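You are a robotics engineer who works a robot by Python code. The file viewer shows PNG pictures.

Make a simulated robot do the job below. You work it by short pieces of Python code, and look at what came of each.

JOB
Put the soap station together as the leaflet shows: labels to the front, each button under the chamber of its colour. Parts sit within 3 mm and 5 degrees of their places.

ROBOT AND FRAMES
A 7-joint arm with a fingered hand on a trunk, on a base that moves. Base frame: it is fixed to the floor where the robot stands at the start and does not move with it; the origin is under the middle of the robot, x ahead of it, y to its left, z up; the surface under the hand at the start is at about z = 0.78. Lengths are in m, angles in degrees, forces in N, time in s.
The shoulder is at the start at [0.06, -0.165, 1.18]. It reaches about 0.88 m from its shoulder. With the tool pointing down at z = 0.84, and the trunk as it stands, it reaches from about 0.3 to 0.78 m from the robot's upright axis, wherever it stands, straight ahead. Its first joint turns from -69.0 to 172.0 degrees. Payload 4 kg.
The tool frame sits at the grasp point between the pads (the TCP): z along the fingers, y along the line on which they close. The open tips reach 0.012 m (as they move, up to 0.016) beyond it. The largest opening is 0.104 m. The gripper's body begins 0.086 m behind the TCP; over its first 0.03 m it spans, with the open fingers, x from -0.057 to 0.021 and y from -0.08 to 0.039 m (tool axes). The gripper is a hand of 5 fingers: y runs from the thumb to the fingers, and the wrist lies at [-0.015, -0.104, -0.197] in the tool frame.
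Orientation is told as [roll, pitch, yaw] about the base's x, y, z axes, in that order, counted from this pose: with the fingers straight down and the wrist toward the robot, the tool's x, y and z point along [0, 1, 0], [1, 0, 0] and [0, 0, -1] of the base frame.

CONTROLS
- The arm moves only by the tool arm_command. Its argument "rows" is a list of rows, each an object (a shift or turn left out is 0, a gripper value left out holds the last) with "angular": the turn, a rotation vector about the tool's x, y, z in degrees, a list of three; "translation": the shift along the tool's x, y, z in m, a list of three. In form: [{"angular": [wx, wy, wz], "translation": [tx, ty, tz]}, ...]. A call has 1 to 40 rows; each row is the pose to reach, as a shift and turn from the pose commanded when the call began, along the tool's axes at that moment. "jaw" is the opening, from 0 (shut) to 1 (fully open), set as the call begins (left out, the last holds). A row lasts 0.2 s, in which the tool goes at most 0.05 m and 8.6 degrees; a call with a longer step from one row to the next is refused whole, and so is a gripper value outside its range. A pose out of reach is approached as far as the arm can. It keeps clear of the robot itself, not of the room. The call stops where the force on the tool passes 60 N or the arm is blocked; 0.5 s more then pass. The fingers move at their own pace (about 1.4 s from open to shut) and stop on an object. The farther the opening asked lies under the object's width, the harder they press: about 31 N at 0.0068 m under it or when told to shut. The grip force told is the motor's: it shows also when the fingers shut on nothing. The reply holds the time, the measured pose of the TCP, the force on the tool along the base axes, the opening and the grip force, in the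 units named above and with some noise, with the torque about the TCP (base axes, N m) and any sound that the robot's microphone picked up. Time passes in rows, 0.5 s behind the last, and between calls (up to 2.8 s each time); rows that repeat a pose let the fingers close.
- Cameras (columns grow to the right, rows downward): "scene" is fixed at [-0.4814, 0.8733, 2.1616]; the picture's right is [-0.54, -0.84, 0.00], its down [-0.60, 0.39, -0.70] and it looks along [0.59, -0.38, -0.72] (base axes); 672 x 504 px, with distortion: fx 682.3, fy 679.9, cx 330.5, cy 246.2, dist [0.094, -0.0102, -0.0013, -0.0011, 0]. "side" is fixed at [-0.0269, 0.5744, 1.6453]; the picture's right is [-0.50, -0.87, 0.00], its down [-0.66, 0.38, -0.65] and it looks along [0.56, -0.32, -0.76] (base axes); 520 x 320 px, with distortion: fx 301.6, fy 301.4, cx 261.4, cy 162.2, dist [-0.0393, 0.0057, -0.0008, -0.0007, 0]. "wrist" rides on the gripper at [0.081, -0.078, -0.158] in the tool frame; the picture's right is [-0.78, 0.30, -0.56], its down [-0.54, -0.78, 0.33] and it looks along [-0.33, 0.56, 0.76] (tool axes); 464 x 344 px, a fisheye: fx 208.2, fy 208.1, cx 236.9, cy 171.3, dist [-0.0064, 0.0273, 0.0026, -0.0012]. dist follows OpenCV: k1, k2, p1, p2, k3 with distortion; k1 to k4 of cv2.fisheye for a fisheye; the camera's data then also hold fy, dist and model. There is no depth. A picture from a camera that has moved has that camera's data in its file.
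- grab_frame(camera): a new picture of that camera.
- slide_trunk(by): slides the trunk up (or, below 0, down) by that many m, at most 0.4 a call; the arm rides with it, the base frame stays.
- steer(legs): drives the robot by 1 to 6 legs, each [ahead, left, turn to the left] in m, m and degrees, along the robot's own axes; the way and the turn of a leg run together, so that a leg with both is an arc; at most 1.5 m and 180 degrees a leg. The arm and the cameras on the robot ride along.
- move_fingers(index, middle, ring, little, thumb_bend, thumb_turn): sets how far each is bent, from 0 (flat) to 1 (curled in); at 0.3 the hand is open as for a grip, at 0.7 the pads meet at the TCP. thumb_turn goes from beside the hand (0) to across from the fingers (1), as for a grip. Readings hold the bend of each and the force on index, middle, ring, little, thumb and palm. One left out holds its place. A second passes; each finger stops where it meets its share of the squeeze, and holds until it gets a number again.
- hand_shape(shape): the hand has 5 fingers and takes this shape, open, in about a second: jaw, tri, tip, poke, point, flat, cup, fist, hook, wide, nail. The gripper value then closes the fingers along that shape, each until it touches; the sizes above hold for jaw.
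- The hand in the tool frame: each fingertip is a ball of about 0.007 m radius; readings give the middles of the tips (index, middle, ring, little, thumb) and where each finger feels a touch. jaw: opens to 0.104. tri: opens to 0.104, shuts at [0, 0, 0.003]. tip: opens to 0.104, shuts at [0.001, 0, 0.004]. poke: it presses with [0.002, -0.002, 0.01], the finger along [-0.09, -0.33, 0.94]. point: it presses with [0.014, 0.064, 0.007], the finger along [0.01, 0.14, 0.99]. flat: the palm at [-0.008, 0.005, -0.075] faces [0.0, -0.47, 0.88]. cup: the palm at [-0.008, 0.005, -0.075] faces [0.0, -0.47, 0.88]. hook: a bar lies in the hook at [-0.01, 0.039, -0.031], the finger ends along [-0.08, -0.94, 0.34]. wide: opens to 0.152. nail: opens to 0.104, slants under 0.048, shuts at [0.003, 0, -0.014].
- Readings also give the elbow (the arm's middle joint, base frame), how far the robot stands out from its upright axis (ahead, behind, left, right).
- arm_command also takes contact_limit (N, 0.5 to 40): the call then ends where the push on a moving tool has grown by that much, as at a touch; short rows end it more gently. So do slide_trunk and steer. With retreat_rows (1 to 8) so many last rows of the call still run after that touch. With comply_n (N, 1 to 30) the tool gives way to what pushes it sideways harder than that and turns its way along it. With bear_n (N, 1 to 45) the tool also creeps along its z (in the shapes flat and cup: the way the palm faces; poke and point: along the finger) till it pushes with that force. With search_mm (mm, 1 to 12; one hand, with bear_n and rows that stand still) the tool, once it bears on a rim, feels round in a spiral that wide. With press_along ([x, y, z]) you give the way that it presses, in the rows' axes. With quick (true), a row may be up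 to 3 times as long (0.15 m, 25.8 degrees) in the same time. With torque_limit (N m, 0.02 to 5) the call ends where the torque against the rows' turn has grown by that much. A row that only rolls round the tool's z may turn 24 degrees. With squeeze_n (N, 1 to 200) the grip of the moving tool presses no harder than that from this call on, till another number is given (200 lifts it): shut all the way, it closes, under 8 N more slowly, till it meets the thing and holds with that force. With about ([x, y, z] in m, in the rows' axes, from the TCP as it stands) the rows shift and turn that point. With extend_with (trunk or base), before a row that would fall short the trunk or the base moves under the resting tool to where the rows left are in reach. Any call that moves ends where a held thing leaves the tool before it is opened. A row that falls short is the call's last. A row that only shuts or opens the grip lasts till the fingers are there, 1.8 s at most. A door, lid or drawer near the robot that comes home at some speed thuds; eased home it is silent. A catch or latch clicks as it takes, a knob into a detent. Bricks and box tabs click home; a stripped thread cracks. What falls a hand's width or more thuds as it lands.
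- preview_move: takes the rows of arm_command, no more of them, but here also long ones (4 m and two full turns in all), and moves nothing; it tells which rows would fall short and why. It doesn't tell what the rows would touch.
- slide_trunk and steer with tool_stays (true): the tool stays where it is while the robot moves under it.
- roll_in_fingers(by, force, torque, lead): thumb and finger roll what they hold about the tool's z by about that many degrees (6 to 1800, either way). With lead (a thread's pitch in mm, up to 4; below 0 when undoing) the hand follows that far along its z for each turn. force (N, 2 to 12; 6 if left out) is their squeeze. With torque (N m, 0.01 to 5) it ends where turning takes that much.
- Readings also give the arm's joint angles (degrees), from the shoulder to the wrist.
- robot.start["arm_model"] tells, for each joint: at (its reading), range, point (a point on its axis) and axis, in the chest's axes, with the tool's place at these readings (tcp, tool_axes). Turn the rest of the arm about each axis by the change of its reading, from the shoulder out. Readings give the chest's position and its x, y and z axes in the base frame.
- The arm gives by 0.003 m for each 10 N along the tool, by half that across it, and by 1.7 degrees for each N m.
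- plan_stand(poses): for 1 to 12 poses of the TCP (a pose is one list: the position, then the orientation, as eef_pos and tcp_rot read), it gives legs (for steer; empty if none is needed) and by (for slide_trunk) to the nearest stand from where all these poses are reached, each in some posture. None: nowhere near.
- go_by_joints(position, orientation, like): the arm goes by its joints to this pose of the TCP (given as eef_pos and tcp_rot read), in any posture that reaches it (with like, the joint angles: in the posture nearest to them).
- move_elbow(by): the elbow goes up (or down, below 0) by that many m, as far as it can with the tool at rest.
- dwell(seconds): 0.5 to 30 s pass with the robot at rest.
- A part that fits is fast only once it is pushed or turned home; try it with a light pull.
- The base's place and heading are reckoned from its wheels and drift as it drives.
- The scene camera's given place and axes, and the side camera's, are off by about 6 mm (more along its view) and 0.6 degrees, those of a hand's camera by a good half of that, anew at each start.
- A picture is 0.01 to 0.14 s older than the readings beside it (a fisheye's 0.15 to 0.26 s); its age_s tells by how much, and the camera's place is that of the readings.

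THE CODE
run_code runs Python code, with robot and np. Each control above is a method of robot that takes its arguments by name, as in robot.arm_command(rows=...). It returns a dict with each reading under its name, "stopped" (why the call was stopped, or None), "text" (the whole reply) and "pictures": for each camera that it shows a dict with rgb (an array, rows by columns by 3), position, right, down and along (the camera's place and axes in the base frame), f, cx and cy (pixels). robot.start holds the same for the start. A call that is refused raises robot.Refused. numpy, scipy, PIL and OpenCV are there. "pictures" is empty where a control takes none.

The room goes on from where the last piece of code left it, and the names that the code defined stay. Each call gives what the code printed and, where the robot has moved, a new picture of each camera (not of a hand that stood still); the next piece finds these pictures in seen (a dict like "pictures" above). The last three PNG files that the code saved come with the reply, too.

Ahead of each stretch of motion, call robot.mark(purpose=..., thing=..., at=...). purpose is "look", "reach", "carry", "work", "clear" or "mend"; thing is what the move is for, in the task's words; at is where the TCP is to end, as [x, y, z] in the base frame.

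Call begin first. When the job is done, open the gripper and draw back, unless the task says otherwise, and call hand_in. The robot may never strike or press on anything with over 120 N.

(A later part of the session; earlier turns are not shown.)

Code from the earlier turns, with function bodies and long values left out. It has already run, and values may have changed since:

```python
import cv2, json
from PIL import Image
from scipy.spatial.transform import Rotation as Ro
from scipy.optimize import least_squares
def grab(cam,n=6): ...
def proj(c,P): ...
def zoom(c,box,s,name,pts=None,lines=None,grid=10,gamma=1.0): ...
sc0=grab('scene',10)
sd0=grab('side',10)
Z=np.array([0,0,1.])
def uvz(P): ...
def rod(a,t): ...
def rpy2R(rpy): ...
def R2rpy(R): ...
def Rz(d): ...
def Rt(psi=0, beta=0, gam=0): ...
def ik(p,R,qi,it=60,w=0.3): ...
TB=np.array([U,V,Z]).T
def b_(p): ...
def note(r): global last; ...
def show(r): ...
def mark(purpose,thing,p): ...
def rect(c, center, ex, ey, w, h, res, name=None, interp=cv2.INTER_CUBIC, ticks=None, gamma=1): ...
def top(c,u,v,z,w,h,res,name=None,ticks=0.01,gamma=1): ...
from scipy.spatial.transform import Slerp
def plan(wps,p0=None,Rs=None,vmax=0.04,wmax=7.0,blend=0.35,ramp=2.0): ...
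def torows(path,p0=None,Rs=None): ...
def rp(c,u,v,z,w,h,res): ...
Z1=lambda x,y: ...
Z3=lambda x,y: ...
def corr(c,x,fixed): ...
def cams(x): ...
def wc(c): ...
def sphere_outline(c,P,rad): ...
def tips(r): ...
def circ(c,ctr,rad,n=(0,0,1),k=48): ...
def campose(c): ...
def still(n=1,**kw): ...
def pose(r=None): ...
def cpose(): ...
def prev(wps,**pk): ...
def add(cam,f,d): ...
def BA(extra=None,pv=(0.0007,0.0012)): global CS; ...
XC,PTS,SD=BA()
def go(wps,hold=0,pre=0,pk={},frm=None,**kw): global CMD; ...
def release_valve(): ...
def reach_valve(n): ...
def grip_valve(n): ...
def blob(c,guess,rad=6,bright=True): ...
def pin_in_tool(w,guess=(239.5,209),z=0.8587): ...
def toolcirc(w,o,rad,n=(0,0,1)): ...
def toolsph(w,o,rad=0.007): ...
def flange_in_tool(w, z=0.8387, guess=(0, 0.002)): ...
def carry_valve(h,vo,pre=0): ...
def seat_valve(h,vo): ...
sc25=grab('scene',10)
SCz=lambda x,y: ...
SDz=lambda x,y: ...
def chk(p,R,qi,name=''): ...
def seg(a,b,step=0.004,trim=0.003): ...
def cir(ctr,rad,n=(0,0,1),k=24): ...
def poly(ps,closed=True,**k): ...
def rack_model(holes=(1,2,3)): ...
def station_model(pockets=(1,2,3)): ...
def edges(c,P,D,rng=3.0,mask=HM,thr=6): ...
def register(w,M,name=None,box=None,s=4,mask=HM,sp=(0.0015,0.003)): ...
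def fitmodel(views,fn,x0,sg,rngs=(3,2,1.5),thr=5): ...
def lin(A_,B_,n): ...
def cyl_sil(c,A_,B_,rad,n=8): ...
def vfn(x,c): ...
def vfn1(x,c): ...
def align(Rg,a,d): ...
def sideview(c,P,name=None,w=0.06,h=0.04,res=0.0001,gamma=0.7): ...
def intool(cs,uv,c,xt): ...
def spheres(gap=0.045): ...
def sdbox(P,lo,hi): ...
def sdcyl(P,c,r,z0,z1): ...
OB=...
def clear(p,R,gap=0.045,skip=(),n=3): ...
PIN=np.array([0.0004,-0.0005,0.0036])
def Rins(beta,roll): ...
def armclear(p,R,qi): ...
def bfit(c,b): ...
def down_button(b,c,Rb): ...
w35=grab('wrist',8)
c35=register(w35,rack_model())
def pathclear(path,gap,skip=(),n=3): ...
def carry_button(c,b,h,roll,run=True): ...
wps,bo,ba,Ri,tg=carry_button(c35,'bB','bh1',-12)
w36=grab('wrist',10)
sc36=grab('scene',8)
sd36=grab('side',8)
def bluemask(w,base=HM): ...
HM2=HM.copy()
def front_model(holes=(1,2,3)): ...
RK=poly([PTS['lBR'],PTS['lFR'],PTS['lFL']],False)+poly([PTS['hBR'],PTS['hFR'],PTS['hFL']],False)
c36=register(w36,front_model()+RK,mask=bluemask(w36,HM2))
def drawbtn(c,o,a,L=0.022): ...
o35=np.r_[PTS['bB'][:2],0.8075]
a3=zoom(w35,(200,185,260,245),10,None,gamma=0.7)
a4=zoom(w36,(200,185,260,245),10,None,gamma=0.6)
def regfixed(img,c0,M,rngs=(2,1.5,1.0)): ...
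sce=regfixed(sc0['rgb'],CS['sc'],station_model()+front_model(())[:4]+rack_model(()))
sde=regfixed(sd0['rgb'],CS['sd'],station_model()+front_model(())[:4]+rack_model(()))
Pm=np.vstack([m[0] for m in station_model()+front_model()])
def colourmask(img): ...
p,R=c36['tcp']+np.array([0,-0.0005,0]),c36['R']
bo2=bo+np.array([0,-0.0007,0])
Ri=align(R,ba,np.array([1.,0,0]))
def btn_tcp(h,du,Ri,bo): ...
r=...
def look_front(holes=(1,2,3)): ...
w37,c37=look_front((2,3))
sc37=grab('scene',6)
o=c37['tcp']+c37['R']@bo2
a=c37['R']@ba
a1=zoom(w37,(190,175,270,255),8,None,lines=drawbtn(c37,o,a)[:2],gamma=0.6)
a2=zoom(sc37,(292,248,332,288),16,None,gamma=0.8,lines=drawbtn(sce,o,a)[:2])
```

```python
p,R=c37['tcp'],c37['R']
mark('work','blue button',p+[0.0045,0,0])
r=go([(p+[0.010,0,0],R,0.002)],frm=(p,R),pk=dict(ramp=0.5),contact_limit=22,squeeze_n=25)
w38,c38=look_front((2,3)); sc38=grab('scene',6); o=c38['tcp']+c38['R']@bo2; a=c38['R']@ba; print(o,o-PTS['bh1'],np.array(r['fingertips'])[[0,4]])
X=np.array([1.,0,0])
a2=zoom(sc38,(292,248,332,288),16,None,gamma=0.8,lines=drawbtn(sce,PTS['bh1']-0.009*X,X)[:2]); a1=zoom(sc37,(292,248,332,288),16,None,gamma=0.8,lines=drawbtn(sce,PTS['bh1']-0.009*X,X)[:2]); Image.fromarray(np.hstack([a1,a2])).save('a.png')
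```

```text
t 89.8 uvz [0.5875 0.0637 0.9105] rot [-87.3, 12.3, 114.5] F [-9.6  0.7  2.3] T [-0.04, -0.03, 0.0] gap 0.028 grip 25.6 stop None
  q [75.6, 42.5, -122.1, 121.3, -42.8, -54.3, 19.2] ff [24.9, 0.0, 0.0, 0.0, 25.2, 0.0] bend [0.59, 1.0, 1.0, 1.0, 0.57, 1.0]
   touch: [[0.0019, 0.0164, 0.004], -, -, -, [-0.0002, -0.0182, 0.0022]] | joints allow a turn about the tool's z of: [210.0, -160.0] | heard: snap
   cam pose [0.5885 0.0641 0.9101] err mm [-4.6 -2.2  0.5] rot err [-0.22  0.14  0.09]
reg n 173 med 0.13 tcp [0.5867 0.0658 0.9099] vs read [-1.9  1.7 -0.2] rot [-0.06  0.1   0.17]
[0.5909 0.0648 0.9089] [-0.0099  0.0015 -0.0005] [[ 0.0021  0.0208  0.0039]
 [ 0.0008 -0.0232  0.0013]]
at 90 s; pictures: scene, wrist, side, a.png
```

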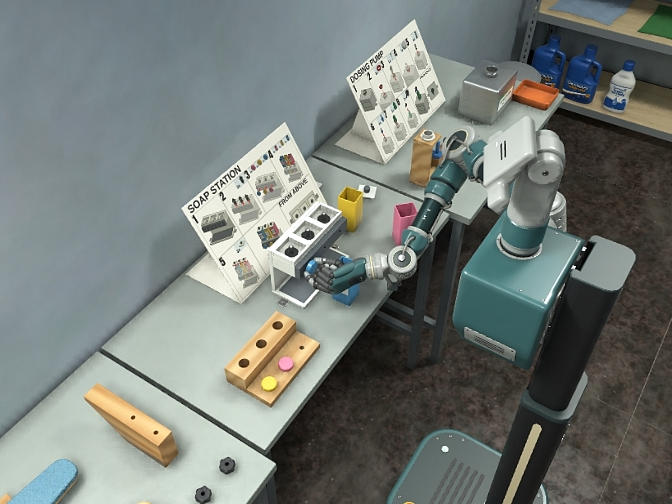

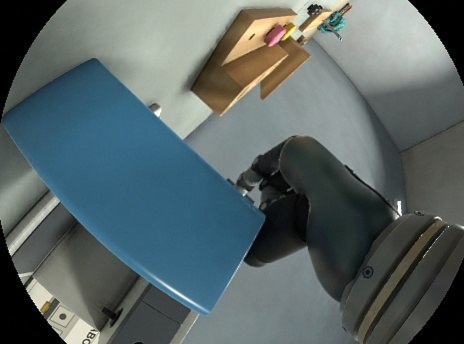

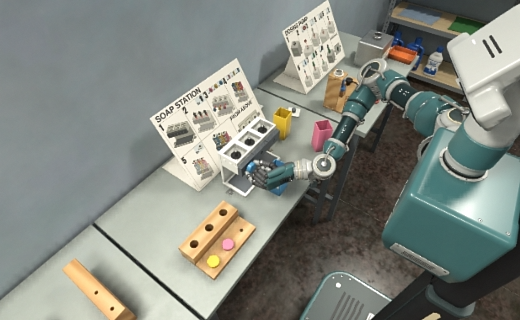

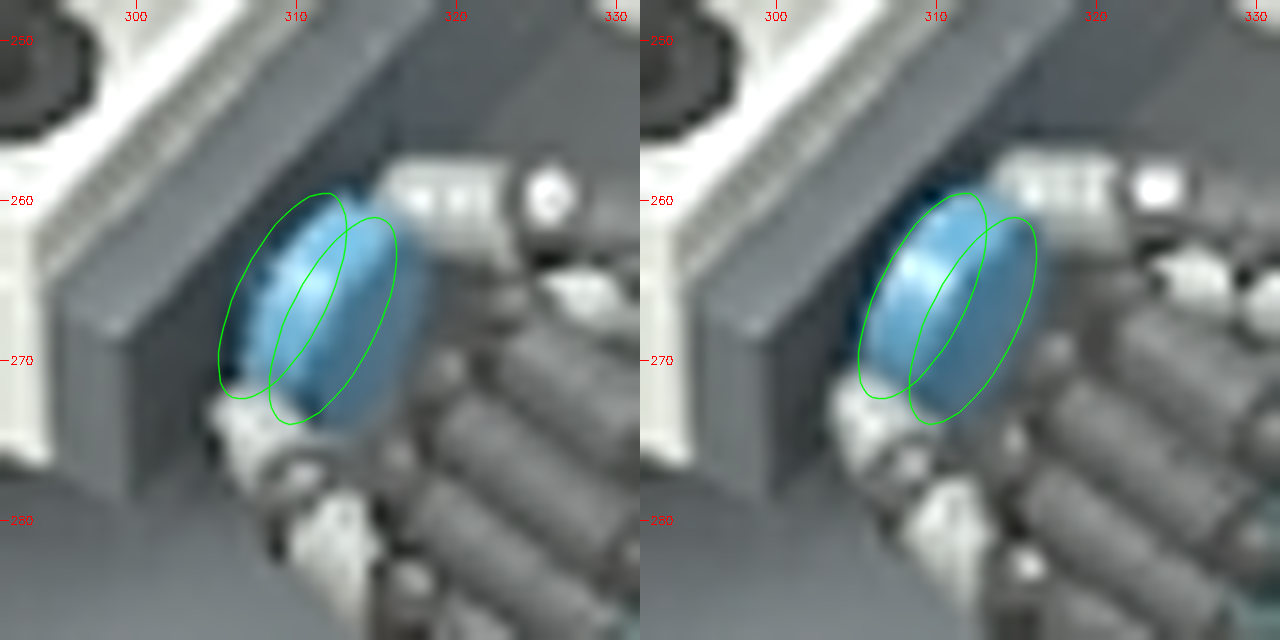

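```python
def reach_button(c,b,Rb,run=True):
    p,R=c['tcp'],c['R']; frm=(p+np.array([0.0055,0.001,-0.0005]),R); g=np.r_[PTS[b][:2],0.809]-Rb@PIN; mid=Slerp([0,1],Ro.from_matrix([R,Rb]))
    wps=[(p+[-0.003,0,0.0005],R,0.006),(p+[-0.028,0,0.012],R,0.015),(np.array([0.535,0.5*(p[1]+g[1])+0.02,0.96]),mid(0.5).as_matrix()),(g+[0,-0.005,0.08],Rb),(g+[0,0,0.03],Rb,0.02)]
    path=plan(wps,*frm); print(len(path),pathclear(path[3:],0.044,skip=(b,)+GONE))
    txt=robot.preview_move(rows=torows(path,*frm))['text'].split('\n')[0]; print(txt)
    if 'every row' in txt and run:
        mark('reach',{'bP':'pink','bY':'yellow'}[b]+' button',g)
        r=go(wps,frm=frm,hold=1,pre=1,jaw=0.42)
        w=grab('wrist',8); c=register(w,rack_model()); return r,w,c
GONE=('bB',); Rb=Rt(100,-5)
r,w39,c39=reach_button(c38,'bP',Rb)
zoom(w39,(100,130,300,300),6,'a.png',lines=[circ(c39,np.r_[PTS[b][:2],z],0.0175) for b in('bP','bY') for z in(0.8025,0.812)])
sc39=grab('scene',4); zoom(sc39,(270,215,350,295),10,'b.png')
```

```text
21 [(19.1, 'tbase', 'bluech', 0), (22.9, 'itip', 'bY', 17), (27.3, 'itip', 'bY', 16)]
every row is in reach
t 97.4 uvz [0.5225 0.271  0.8426] rot [4.9, 0.3, 124.2] F [-0.6 -0.5 -0.1] T [0.05, -0.01, -0.01] gap 0.0443 grip 0.0 stop None
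  q [82.7, 6.1, -106.0, 78.0, 114.4, -43.4, -40.5] ff [0.1, 0.1, 0.1, 0.0, 0.0, 0.1] bend [0.53, 0.93, 0.95, 0.96, 0.52, 1.0]
   joints allow a turn about the tool's z of: [20.0, -70.0]
   cam pose [0.5245 0.2728 0.8425] err mm [ 2.8 -3.8 -0.1] rot err [-0.26 -0.07 -0.05]
reg n 138 med 0.10 tcp [0.5238 0.2732 0.8418] vs read [-0.7  0.4 -0.7] rot [ 0.12 -0.03  0.17]
at 97 s; pictures: scene, wrist, side, a.png, b.png
```

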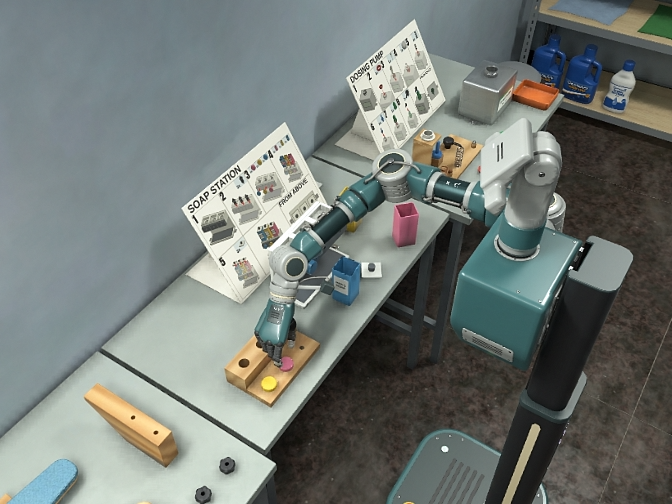

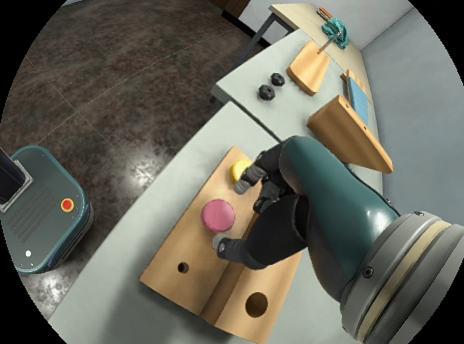

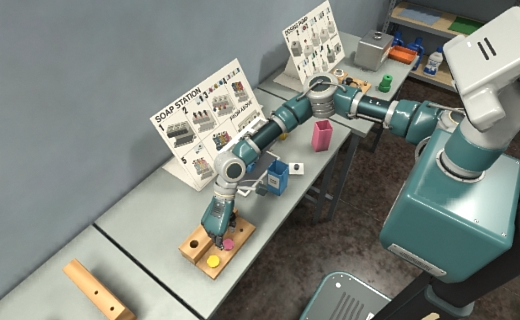

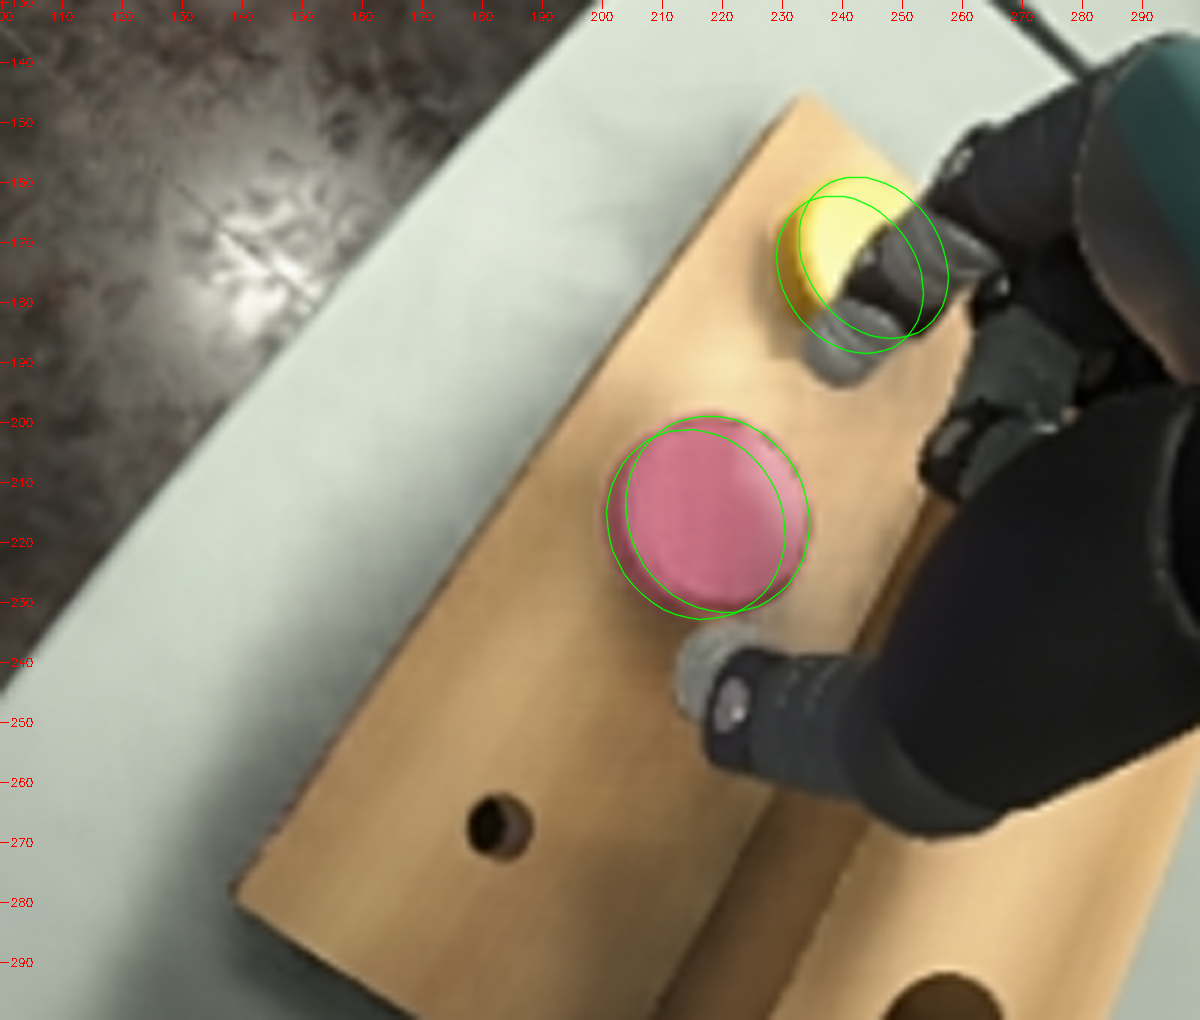

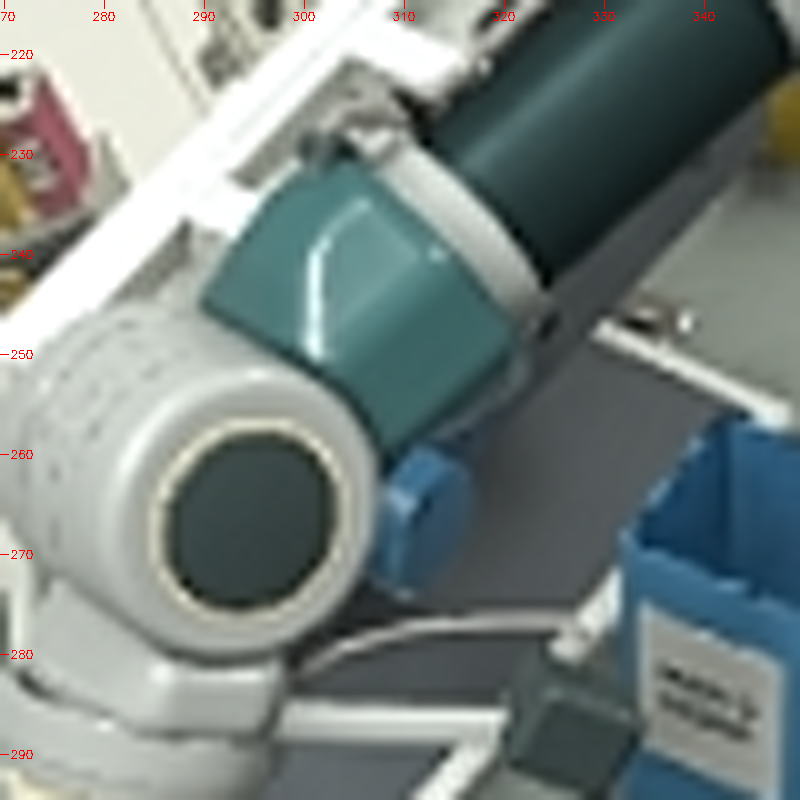

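```python
def grip_button(b,c,Rb):
    r,w,c,o=down_button(b,c,Rb)
    if abs(o[0]-0.0005)<0.002 and abs(o[1])<0.0025 and 0.0035<o[2]<0.0068 and max(r['finger forces'])<0.5:
        r=still(1,jaw=0,squeeze_n=15); print(np.array(r['fingertips'])[[0,4]])
        w=grab('wrist',8); c=register(w,rack_model())
        t=r['touch']; ok=t[0] is not None and t[4] is not None and max(t[0][2],t[4][2])<0.007 and min(r['finger forces'][0],r['finger forces'][4])>11; print('grip ok',ok)
    else: ok=False; print('not closed')
    return r,w,c,ok
r,w40,c40,ok=grip_button('bP',c39,Rb)
zoom(w40,(170,150,290,280),8,'a.png',lines=[circ(c40,np.r_[PTS['bP'][:2],z],0.0175) for z in(0.8025,0.812)],gamma=0.8)
OB['btn1']=lambda P: sdbox(P,PTS['bh1']+[-0.016,-0.0175,-0.0175],PTS['bh1']+[0,0.0175,0.0175])
def carry_button(c,b,h,roll):
    p,R=c['tcp'],c['R']; bo=R.T@(np.r_[PTS[b][:2],0.8075]-p); ba=R.T@(-Z)
    Ri=align(Rins(np.degrees(np.arcsin(ba[0])),roll),ba,X)
    tg=PTS[h]+[-0.036,0,0.002]-Ri@bo; mid=Slerp([0,1],Ro.from_matrix([R,Ri]))
    wps=[(p+[0,0,0.032],R,0.012),(np.array([0.53,0.5*(p[1]+0.10),0.945]),mid(0.42).as_matrix()),(tg+[-0.008,0.025,0.04],mid(0.92).as_matrix()),(tg,Ri,0.015)]
    path=plan(wps,p,R); print(len(path),pathclear(path[3:],0.036,skip=(b,)+GONE)); print('end',clear(PTS[h]+[-0.009,0,0]-Ri@bo,Ri,0.044,skip=('station',)))
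    print(robot.preview_move(rows=torows(path,p,R))['text'].split('\n')[0])
    return wps,bo,ba,Ri,tg
wps,bo,ba,Ri,tg=carry_button(c40,'bP','bh3',10); print(bo,ba,tg)
```

```text
t 98.9 uvz [0.522  0.2761 0.8124] rot [5.0, 0.3, 124.2] F [-0.1 -0.6  0.3] T [0.01, 0.0, -0.01] gap 0.0443 grip 0.1 stop None
  q [79.2, 4.6, -107.0, 74.8, 113.4, -42.0, -42.7] ff [0.0, 0.0, 0.0, 0.0, 0.1, 0.1] bend [0.53, 0.93, 0.95, 0.96, 0.52, 1.0]
   joints allow a turn about the tool's z of: [20.0, -60.0]
   cam pose [0.5224 0.2768 0.8132] err mm [0.6 0.2 0.6] rot err [-0.18 -0.15 -0.04]
reg n 122 med 0.11 tcp [0.5228 0.2761 0.8125] vs read [ 0.4 -0.7 -0.6] rot [ 0.08 -0.07  0.19]
disc centre in tool [0.0012 0.0002 0.0052]
t 100.0 uvz [0.5224 0.276  0.8126] rot [4.9, 0.3, 124.2] F [-0.5  0.2  0. ] T [0.02, 0.0, 0.01] gap 0.032 grip 15.2 stop None
  q [79.2, 4.7, -107.0, 74.8, 113.4, -42.0, -42.7] ff [10.8, 0.1, 0.0, 0.0, 10.8, 0.0] bend [0.58, 0.95, 0.97, 0.98, 0.57, 1.0]
   mean force: [-0.16, 0.29, 0.21] | touch: [[-0.0004, 0.0169, 0.0042], -, -, -, [-0.0006, -0.018, 0.0028]] | joints allow a turn about the tool's z of: [20.0, -60.0]
[[ 0.0001  0.0219  0.0039]
 [ 0.0001 -0.023   0.0031]]
reg n 122 med 0.11 tcp [0.5223 0.2756 0.8125] vs read [-0.4 -1.1 -0.9] rot [ 0.1  -0.09  0.2 ]
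grip ok False
20 [(16.5, 'ipip', 'bluech', 16), (19.1, 'ipip', 'bluech', 15), (27.6, 'imcp', 'bluech', 14)]
end [(np.float64(12.7), 'imcp', 'bluech'), (np.float64(14.6), 'ipip', 'bluech'), (np.float64(28.5), 'idip', 'bluech')]
every row is in reach
[0.0007 0.0005 0.0051] [-0.0881  0.0019  0.9961] [ 0.5598 -0.0811  0.9124]
at 100 s; pictures: scene, wrist, side, a.png
```

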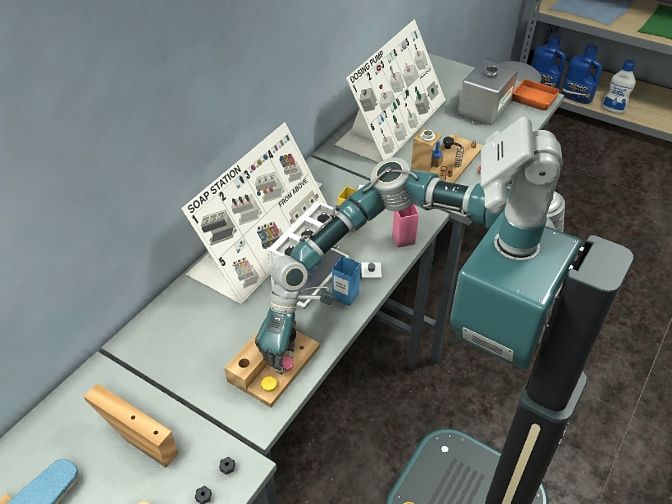

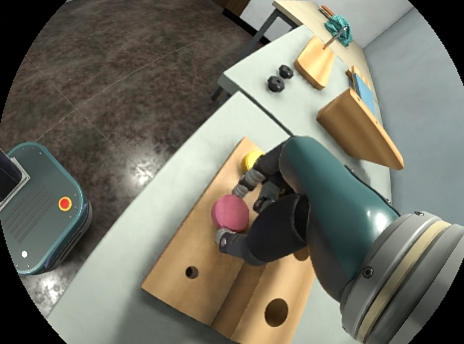

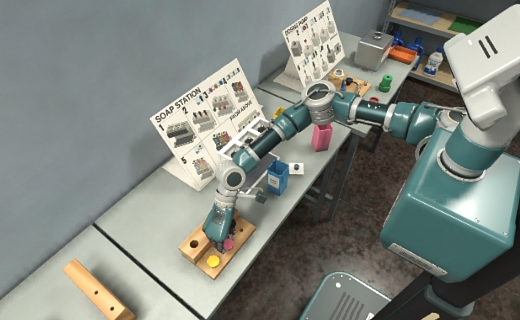

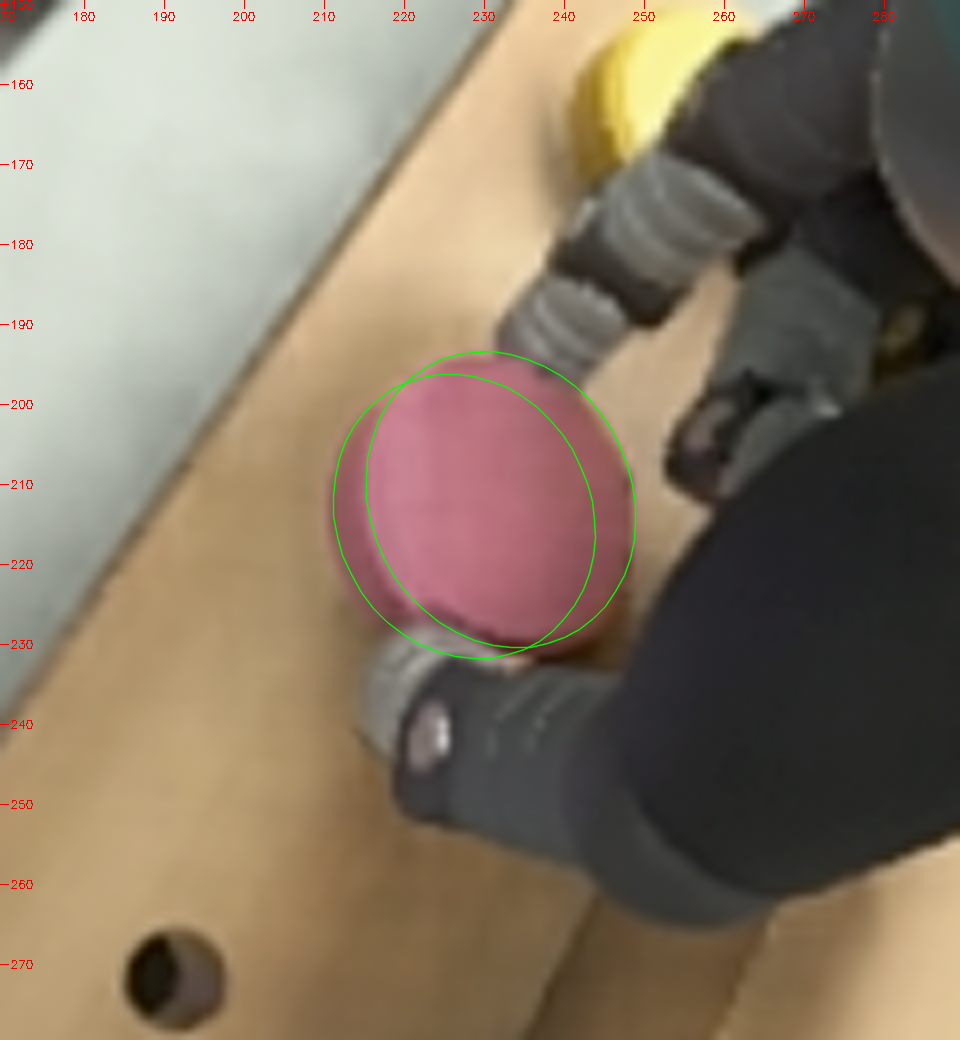

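```python
mark('carry','pink button',tg+[0.027,0,0])
r=go(wps,frm=(c40['tcp'],c40['R']),hold=1); print(np.array(r['fingertips'])[[0,4]])
w41=grab('wrist',10); sc41=grab('scene',8)
c41=register(w41,front_model((2,3)),'a.png',(60,60,330,344),4,mask=bluemask(w41,HM2))
p,R=c41['tcp'],c41['R']; o=p+R@bo; a=R@ba; print(o-PTS['bh3'],a)
a1=zoom(w41,(190,175,270,255),8,None,lines=drawbtn(c41,o,a)[:2]+[circ(c41,PTS['bh3'],0.0057,X)],gamma=0.6); a2=zoom(sc41,(330,215,370,255),16,None,gamma=0.8,lines=drawbtn(sce,o,a)+[circ(sce,PTS['bh3'],0.0057,X)]); Image.fromarray(np.hstack([a1,a2])).save('b.png')
```

```text
t 104.4 uvz [ 0.5575 -0.0832  0.912 ] rot [-85.0, -10.1, 114.2] F [ 1.2  0.  -0.3] T [-0.01, -0.02, -0.01] gap 0.0305 grip 14.8 stop None
  q [47.6, 72.1, -97.0, 119.9, -92.0, -40.4, 69.5] ff [13.8, 0.1, 0.0, 0.1, 13.8, 0.0] bend [0.58, 1.0, 1.0, 1.0, 0.58, 1.0]
   touch: [[0.0015, 0.0182, 0.0035], -, -, -, [0.0023, -0.0168, 0.0029]] | joints allow a turn about the tool's z of: [260.0, -20.0]
   cam pose [ 0.5574 -0.0827  0.9132] err mm [-2.4 -1.5  0.8] rot err [-0.07 -0.1  -0.04]
[[ 0.0011  0.0217  0.0042]
 [ 0.0014 -0.0226  0.0035]]
reg n 165 med 0.28 tcp [ 0.5601 -0.0787  0.917 ] vs read [2.7 3.9 3.8] rot [ 0.06 -0.   -0.14]
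[-0.0357  0.0024  0.0066] [ 1.     -0.0008  0.0029]
at 104 s; pictures: scene, wrist, side, a.png, b.png
```

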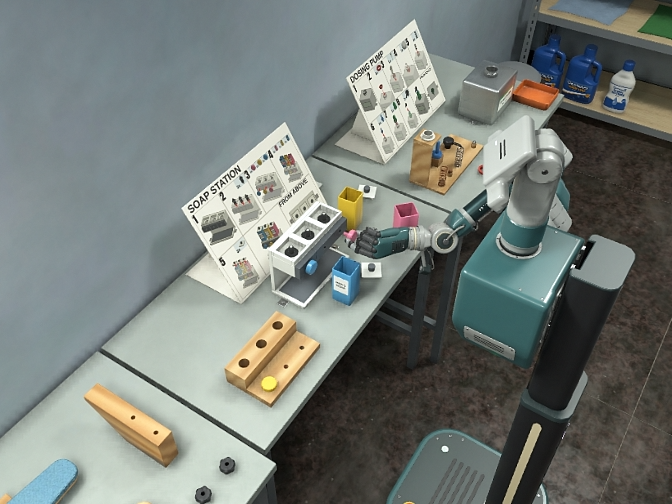

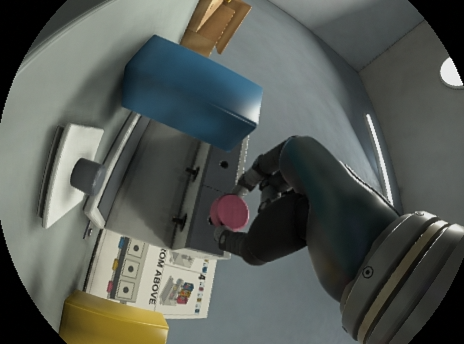

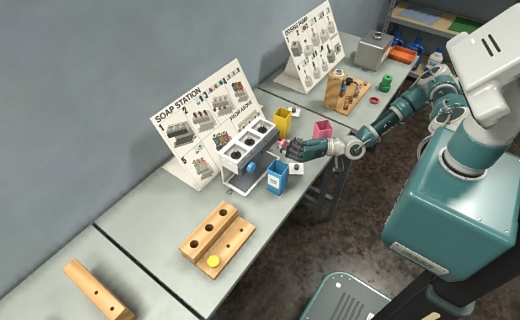

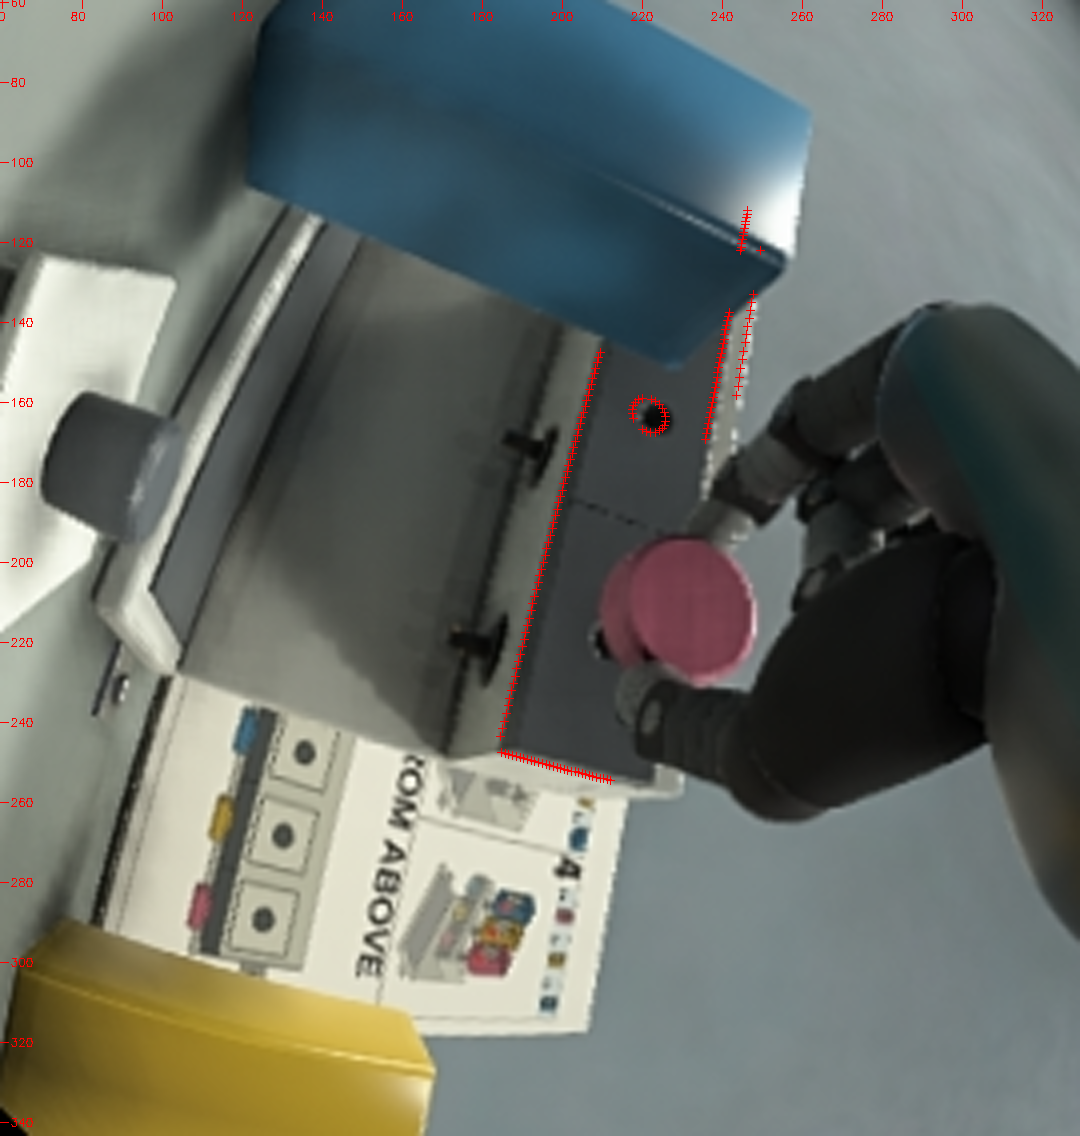

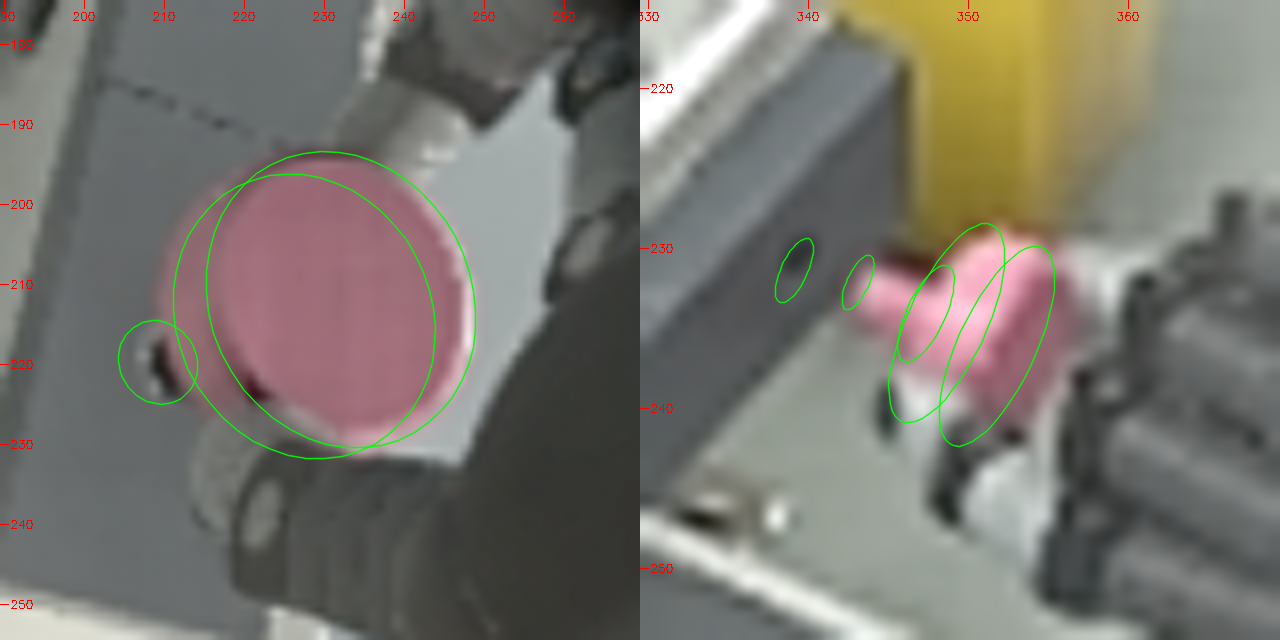

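```python
def front_model2(w,holes):
    cp=uvz(w['position']); dz=np.array([0,0,-0.04]); b=np.array([0.0162,0,0]); L,Rr=PTS['dTL'],PTS['dTR']
    M=[seg(L,Rr,0.002),seg(PTS['tFL'],PTS['tFR']),seg(L,L+dz,0.001,0.001)]
    M+=[seg(L+dz+b*(cp[2]<0.889),Rr+dz+b*(cp[2]<0.889),0.002),seg(Rr+b*(cp[1]<-0.117),Rr+dz+b*(cp[1]<-0.117),0.001,0.001)]
    M+=[cir(PTS['bh%d'%i],0.0055,(1,0,0),32) for i in holes]
    return M
m41=bluemask(w41,HM2); m41[:132]=1
c41=register(w41,front_model2(w41,(2,)),'a.png',(170,120,270,270),7,mask=m41)
def fitdisc(c,bo,ba,mask=None,sgp=0.0015,sga=0.04):
    p,R=c['tcp'],c['R']
    def par(x):
        a=ba+np.array([x[3],x[4],0]); a/=np.linalg.norm(a); return bo+x[:3],a
    def fn(x,c):
        o,a=par(x); o=p+R@o; a=R@a; cp=uvz(c['position']); w=cp-o; w-=a*(w@a); w/=np.linalg.norm(w); s=np.cross(a,w); out=[]
        for off,rad,t in((-0.0047,0.0174,np.radians(np.arange(110,251,5))),(0.0052,0.0174,np.radians(np.arange(-70,71,5)))):
            out.append((o+off*a+rad*(np.cos(t)[:,None]*w+np.sin(t)[:,None]*s),-np.sin(t)[:,None]*w+np.cos(t)[:,None]*s))
        return out
    x,pp=fitmodel([(c,mask)],fn,np.zeros(5),[sgp,sgp,0.0005,sga,sga],rngs=(2.5,1.5,1.2),thr=4); o,a=par(x); print('disc',o,a,x); return o,a,pp[0]
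o40,a40,pp40=fitdisc(c40,bo,ba); o41,a41,pp41=fitdisc(c41,bo,ba)
a1=zoom(w40,(200,185,260,245),10,None,pts=pp40,gamma=0.7); a2=zoom(w41,(200,185,260,245),10,None,pts=pp41,gamma=0.6,lines=[circ(c41,PTS['bh3'],0.0055,X)])
Image.fromarray(np.hstack([a1,a2])).save('b.png')
p,R=c41['tcp'],c41['R']; o=p+R@o41; a=R@a41; print(o-PTS['bh3'],a)
Image.fromarray(np.hstack([zoom(sc41,(330,215,370,255),16,None,gamma=0.8,lines=drawbtn(sce,o,a)+[circ(sce,PTS['bh3'],0.0057,X)]),rect(c41,(0.6008,-0.06,0.91),(0,-1,0),(0,0,1),0.128,0.128,0.0002,ticks=0.01,gamma=0.6)[:640]])).save('c.png')
```

```text
reg n 171 med 0.12 tcp [ 0.5568 -0.081   0.9124] vs read [-0.6  1.6 -0.8] rot [0.05 0.08 0.23]
disc [ 0.001  -0.0004  0.005 ] [-0.1222  0.0196  0.9923] [ 0.0004 -0.0009 -0.0001 -0.0345  0.0177]
disc [0.0022 0.     0.0055] [-0.0975 -0.0181  0.9951] [ 0.0016 -0.0005  0.0004 -0.0095 -0.02  ]
[-0.0387 -0.0002  0.0003] [ 0.9998 -0.0194  0.0066]
at 104 s; pictures: a.png, b.png, c.png
```

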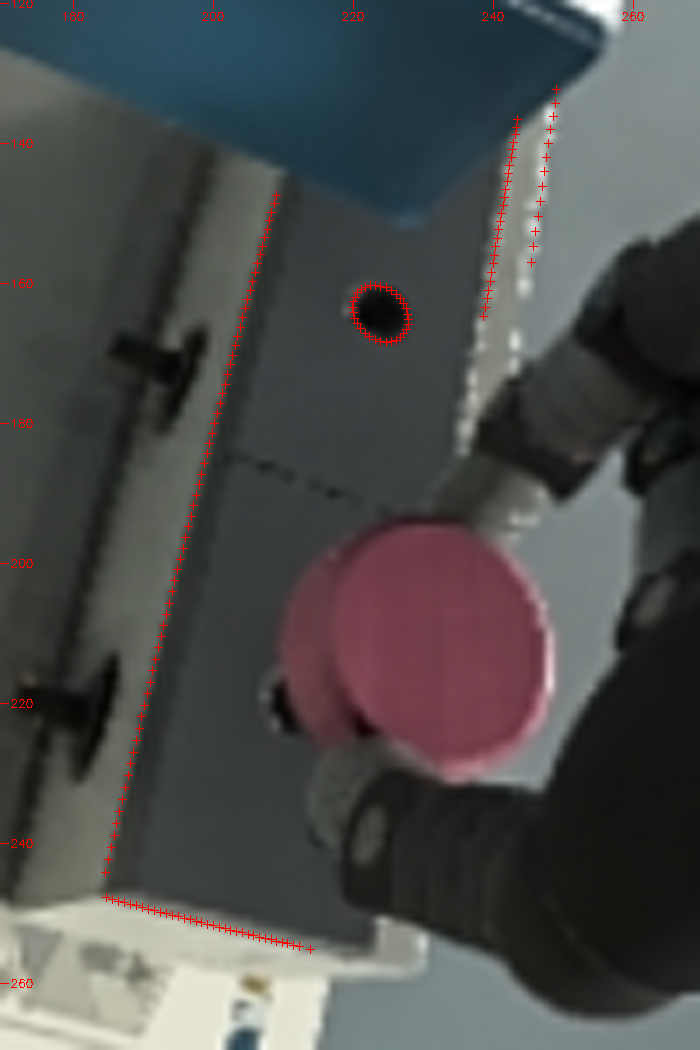

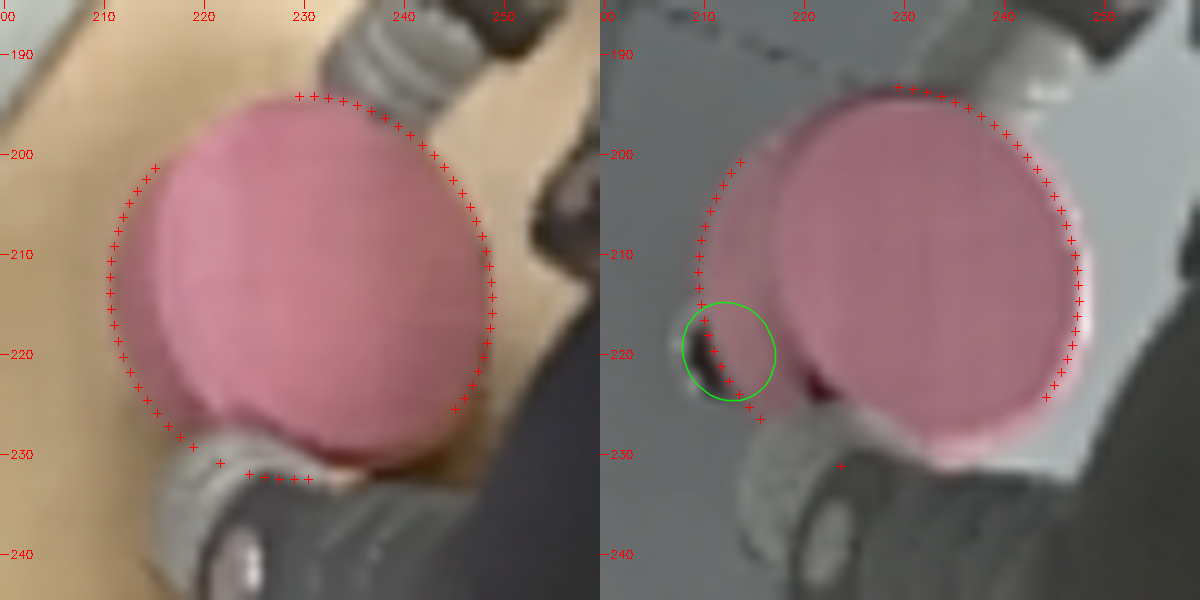

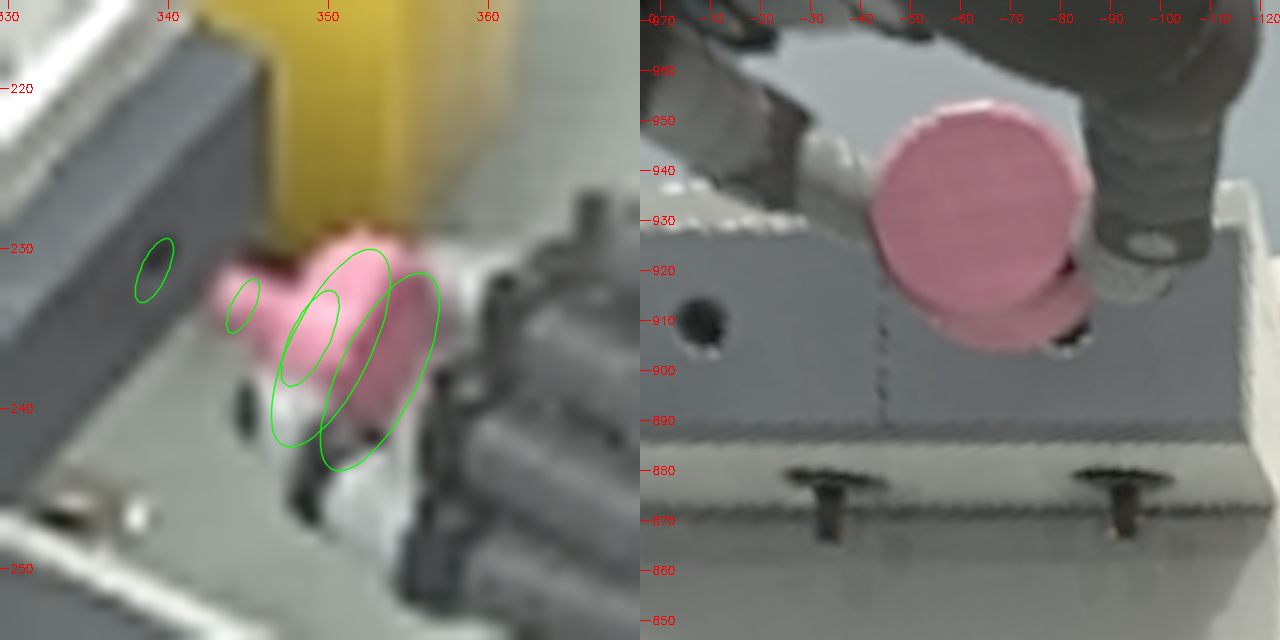

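```python
def insert_button(c,h,name,d_est,bo,ba):
    # d_est: best estimate of disc centre minus hole
    p,R=c['tcp'],c['R']; lat=np.array([0,-d_est[1],-d_est[2]])
    end=p+lat+X*(-0.008-d_est[0]); mark('work',name,end)
    r=go([(p+lat+X*(-0.029-d_est[0]),R,0.005),(end,R,0.003)],frm=(p,R),pk=dict(ramp=1,blend=0.2),contact_limit=6)
    return r
pe0=uvz(last['eef_pos']); pc0=cpose()[0]
r=insert_button(c41,'bh3','pink button',np.array([-0.0372,0.0,0.001]),o41,a41)
adv=0.5*(uvz(r['eef_pos'])-pe0+cpose()[0]-pc0); print('advance',adv,'du',-0.0372+adv[0])
def push_home(name):
    p,R=cpose(); mark('work',name,p+[0.0045,0,0])
    return go([(p+[0.010,0,0],R,0.002)],frm=(p,R),pk=dict(ramp=0.5),contact_limit=22,squeeze_n=25)
if -0.0372+adv[0]>-0.0175: r=push_home('pink button')
w42=grab('wrist',8); m=bluemask(w42,HM2); m[:128]=1; c42=register(w42,front_model2(w42,(2,)),mask=m); o,a,pp=fitdisc(c42,o41,a41); print(c42['tcp']+c42['R']@o-PTS['bh3'])
sc42=grab('scene',6)
Image.fromarray(np.hstack([zoom(w42,(190,160,280,250),7,None,gamma=0.6,lines=drawbtn(c42,PTS['bh3']-0.0095*X,X)[:2]),zoom(sc42,(322,212,364,254),15,None,gamma=0.8,lines=drawbtn(sce,PTS['bh3']-0.0095*X,X)[:2])])).save('a.png')
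```

```text
t 106.8 uvz [ 0.5805 -0.0817  0.9114] rot [-85.4, -10.2, 114.5] F [-3.2  1.   0.1] T [-0.05, 0.0, -0.01] gap 0.0304 grip 15.2 stop stopped in row 9: the force on the tool changed by as much as was asked; the commanded pose now lies on the row's line, as far along as the tool got
  q [48.7, 69.8, -95.5, 116.4, -92.4, -38.8, 72.1] ff [13.8, 0.1, 0.0, 0.0, 12.9, 0.0] bend [0.58, 1.0, 1.0, 1.0, 0.58, 1.0]
   touch: [[0.0007, 0.0179, 0.004], -, -, -, [0.0009, -0.0164, 0.0037]] | joints allow a turn about the tool's z of: [260.0, -20.0] | stopped in row 9: the force on the tool changed by as much as was asked; the commanded pose now lies on the row's line, as far along as the tool got
   cam pose [ 0.5813 -0.0815  0.9112] err mm [-4.7 -0.5 -0.2] rot err [ 0.07 -0.28  0.02]
advance [ 0.0235  0.0013 -0.0013] du -0.013718403888751993
t 108.4 uvz [ 0.5853 -0.0825  0.9105] rot [-85.3, -10.2, 114.5] F [-9.6  0.6  0.1] T [-0.01, 0.01, -0.05] gap 0.0289 grip 24.8 stop None
  q [49.0, 69.2, -95.2, 115.4, -92.4, -38.1, 72.7] ff [25.2, 0.0, 0.0, 0.0, 24.8, 0.1] bend [0.59, 1.0, 1.0, 1.0, 0.58, 1.0]
   touch: [[0.0015, 0.0181, 0.0039], -, -, -, [0.0011, -0.0179, 0.0027]] | joints allow a turn about the tool's z of: [260.0, -20.0] | heard: snap
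   cam pose [ 0.5859 -0.0817  0.9123] err mm [-5.5 -0.2  1.1] rot err [ 0.07  0.07 -0.07]
reg n 146 med 0.11 tcp [ 0.585  -0.0814  0.9105] vs read [-0.8  0.3 -1.8] rot [0.04 0.02 0.17]
disc [0.0018 0.0004 0.0056] [-0.0831  0.0094  0.9965] [-0.0005  0.0004  0.0001  0.0146  0.0274]
[-0.0103 -0.0002 -0.001 ]
at 108 s; pictures: scene, wrist, side, a.png
```

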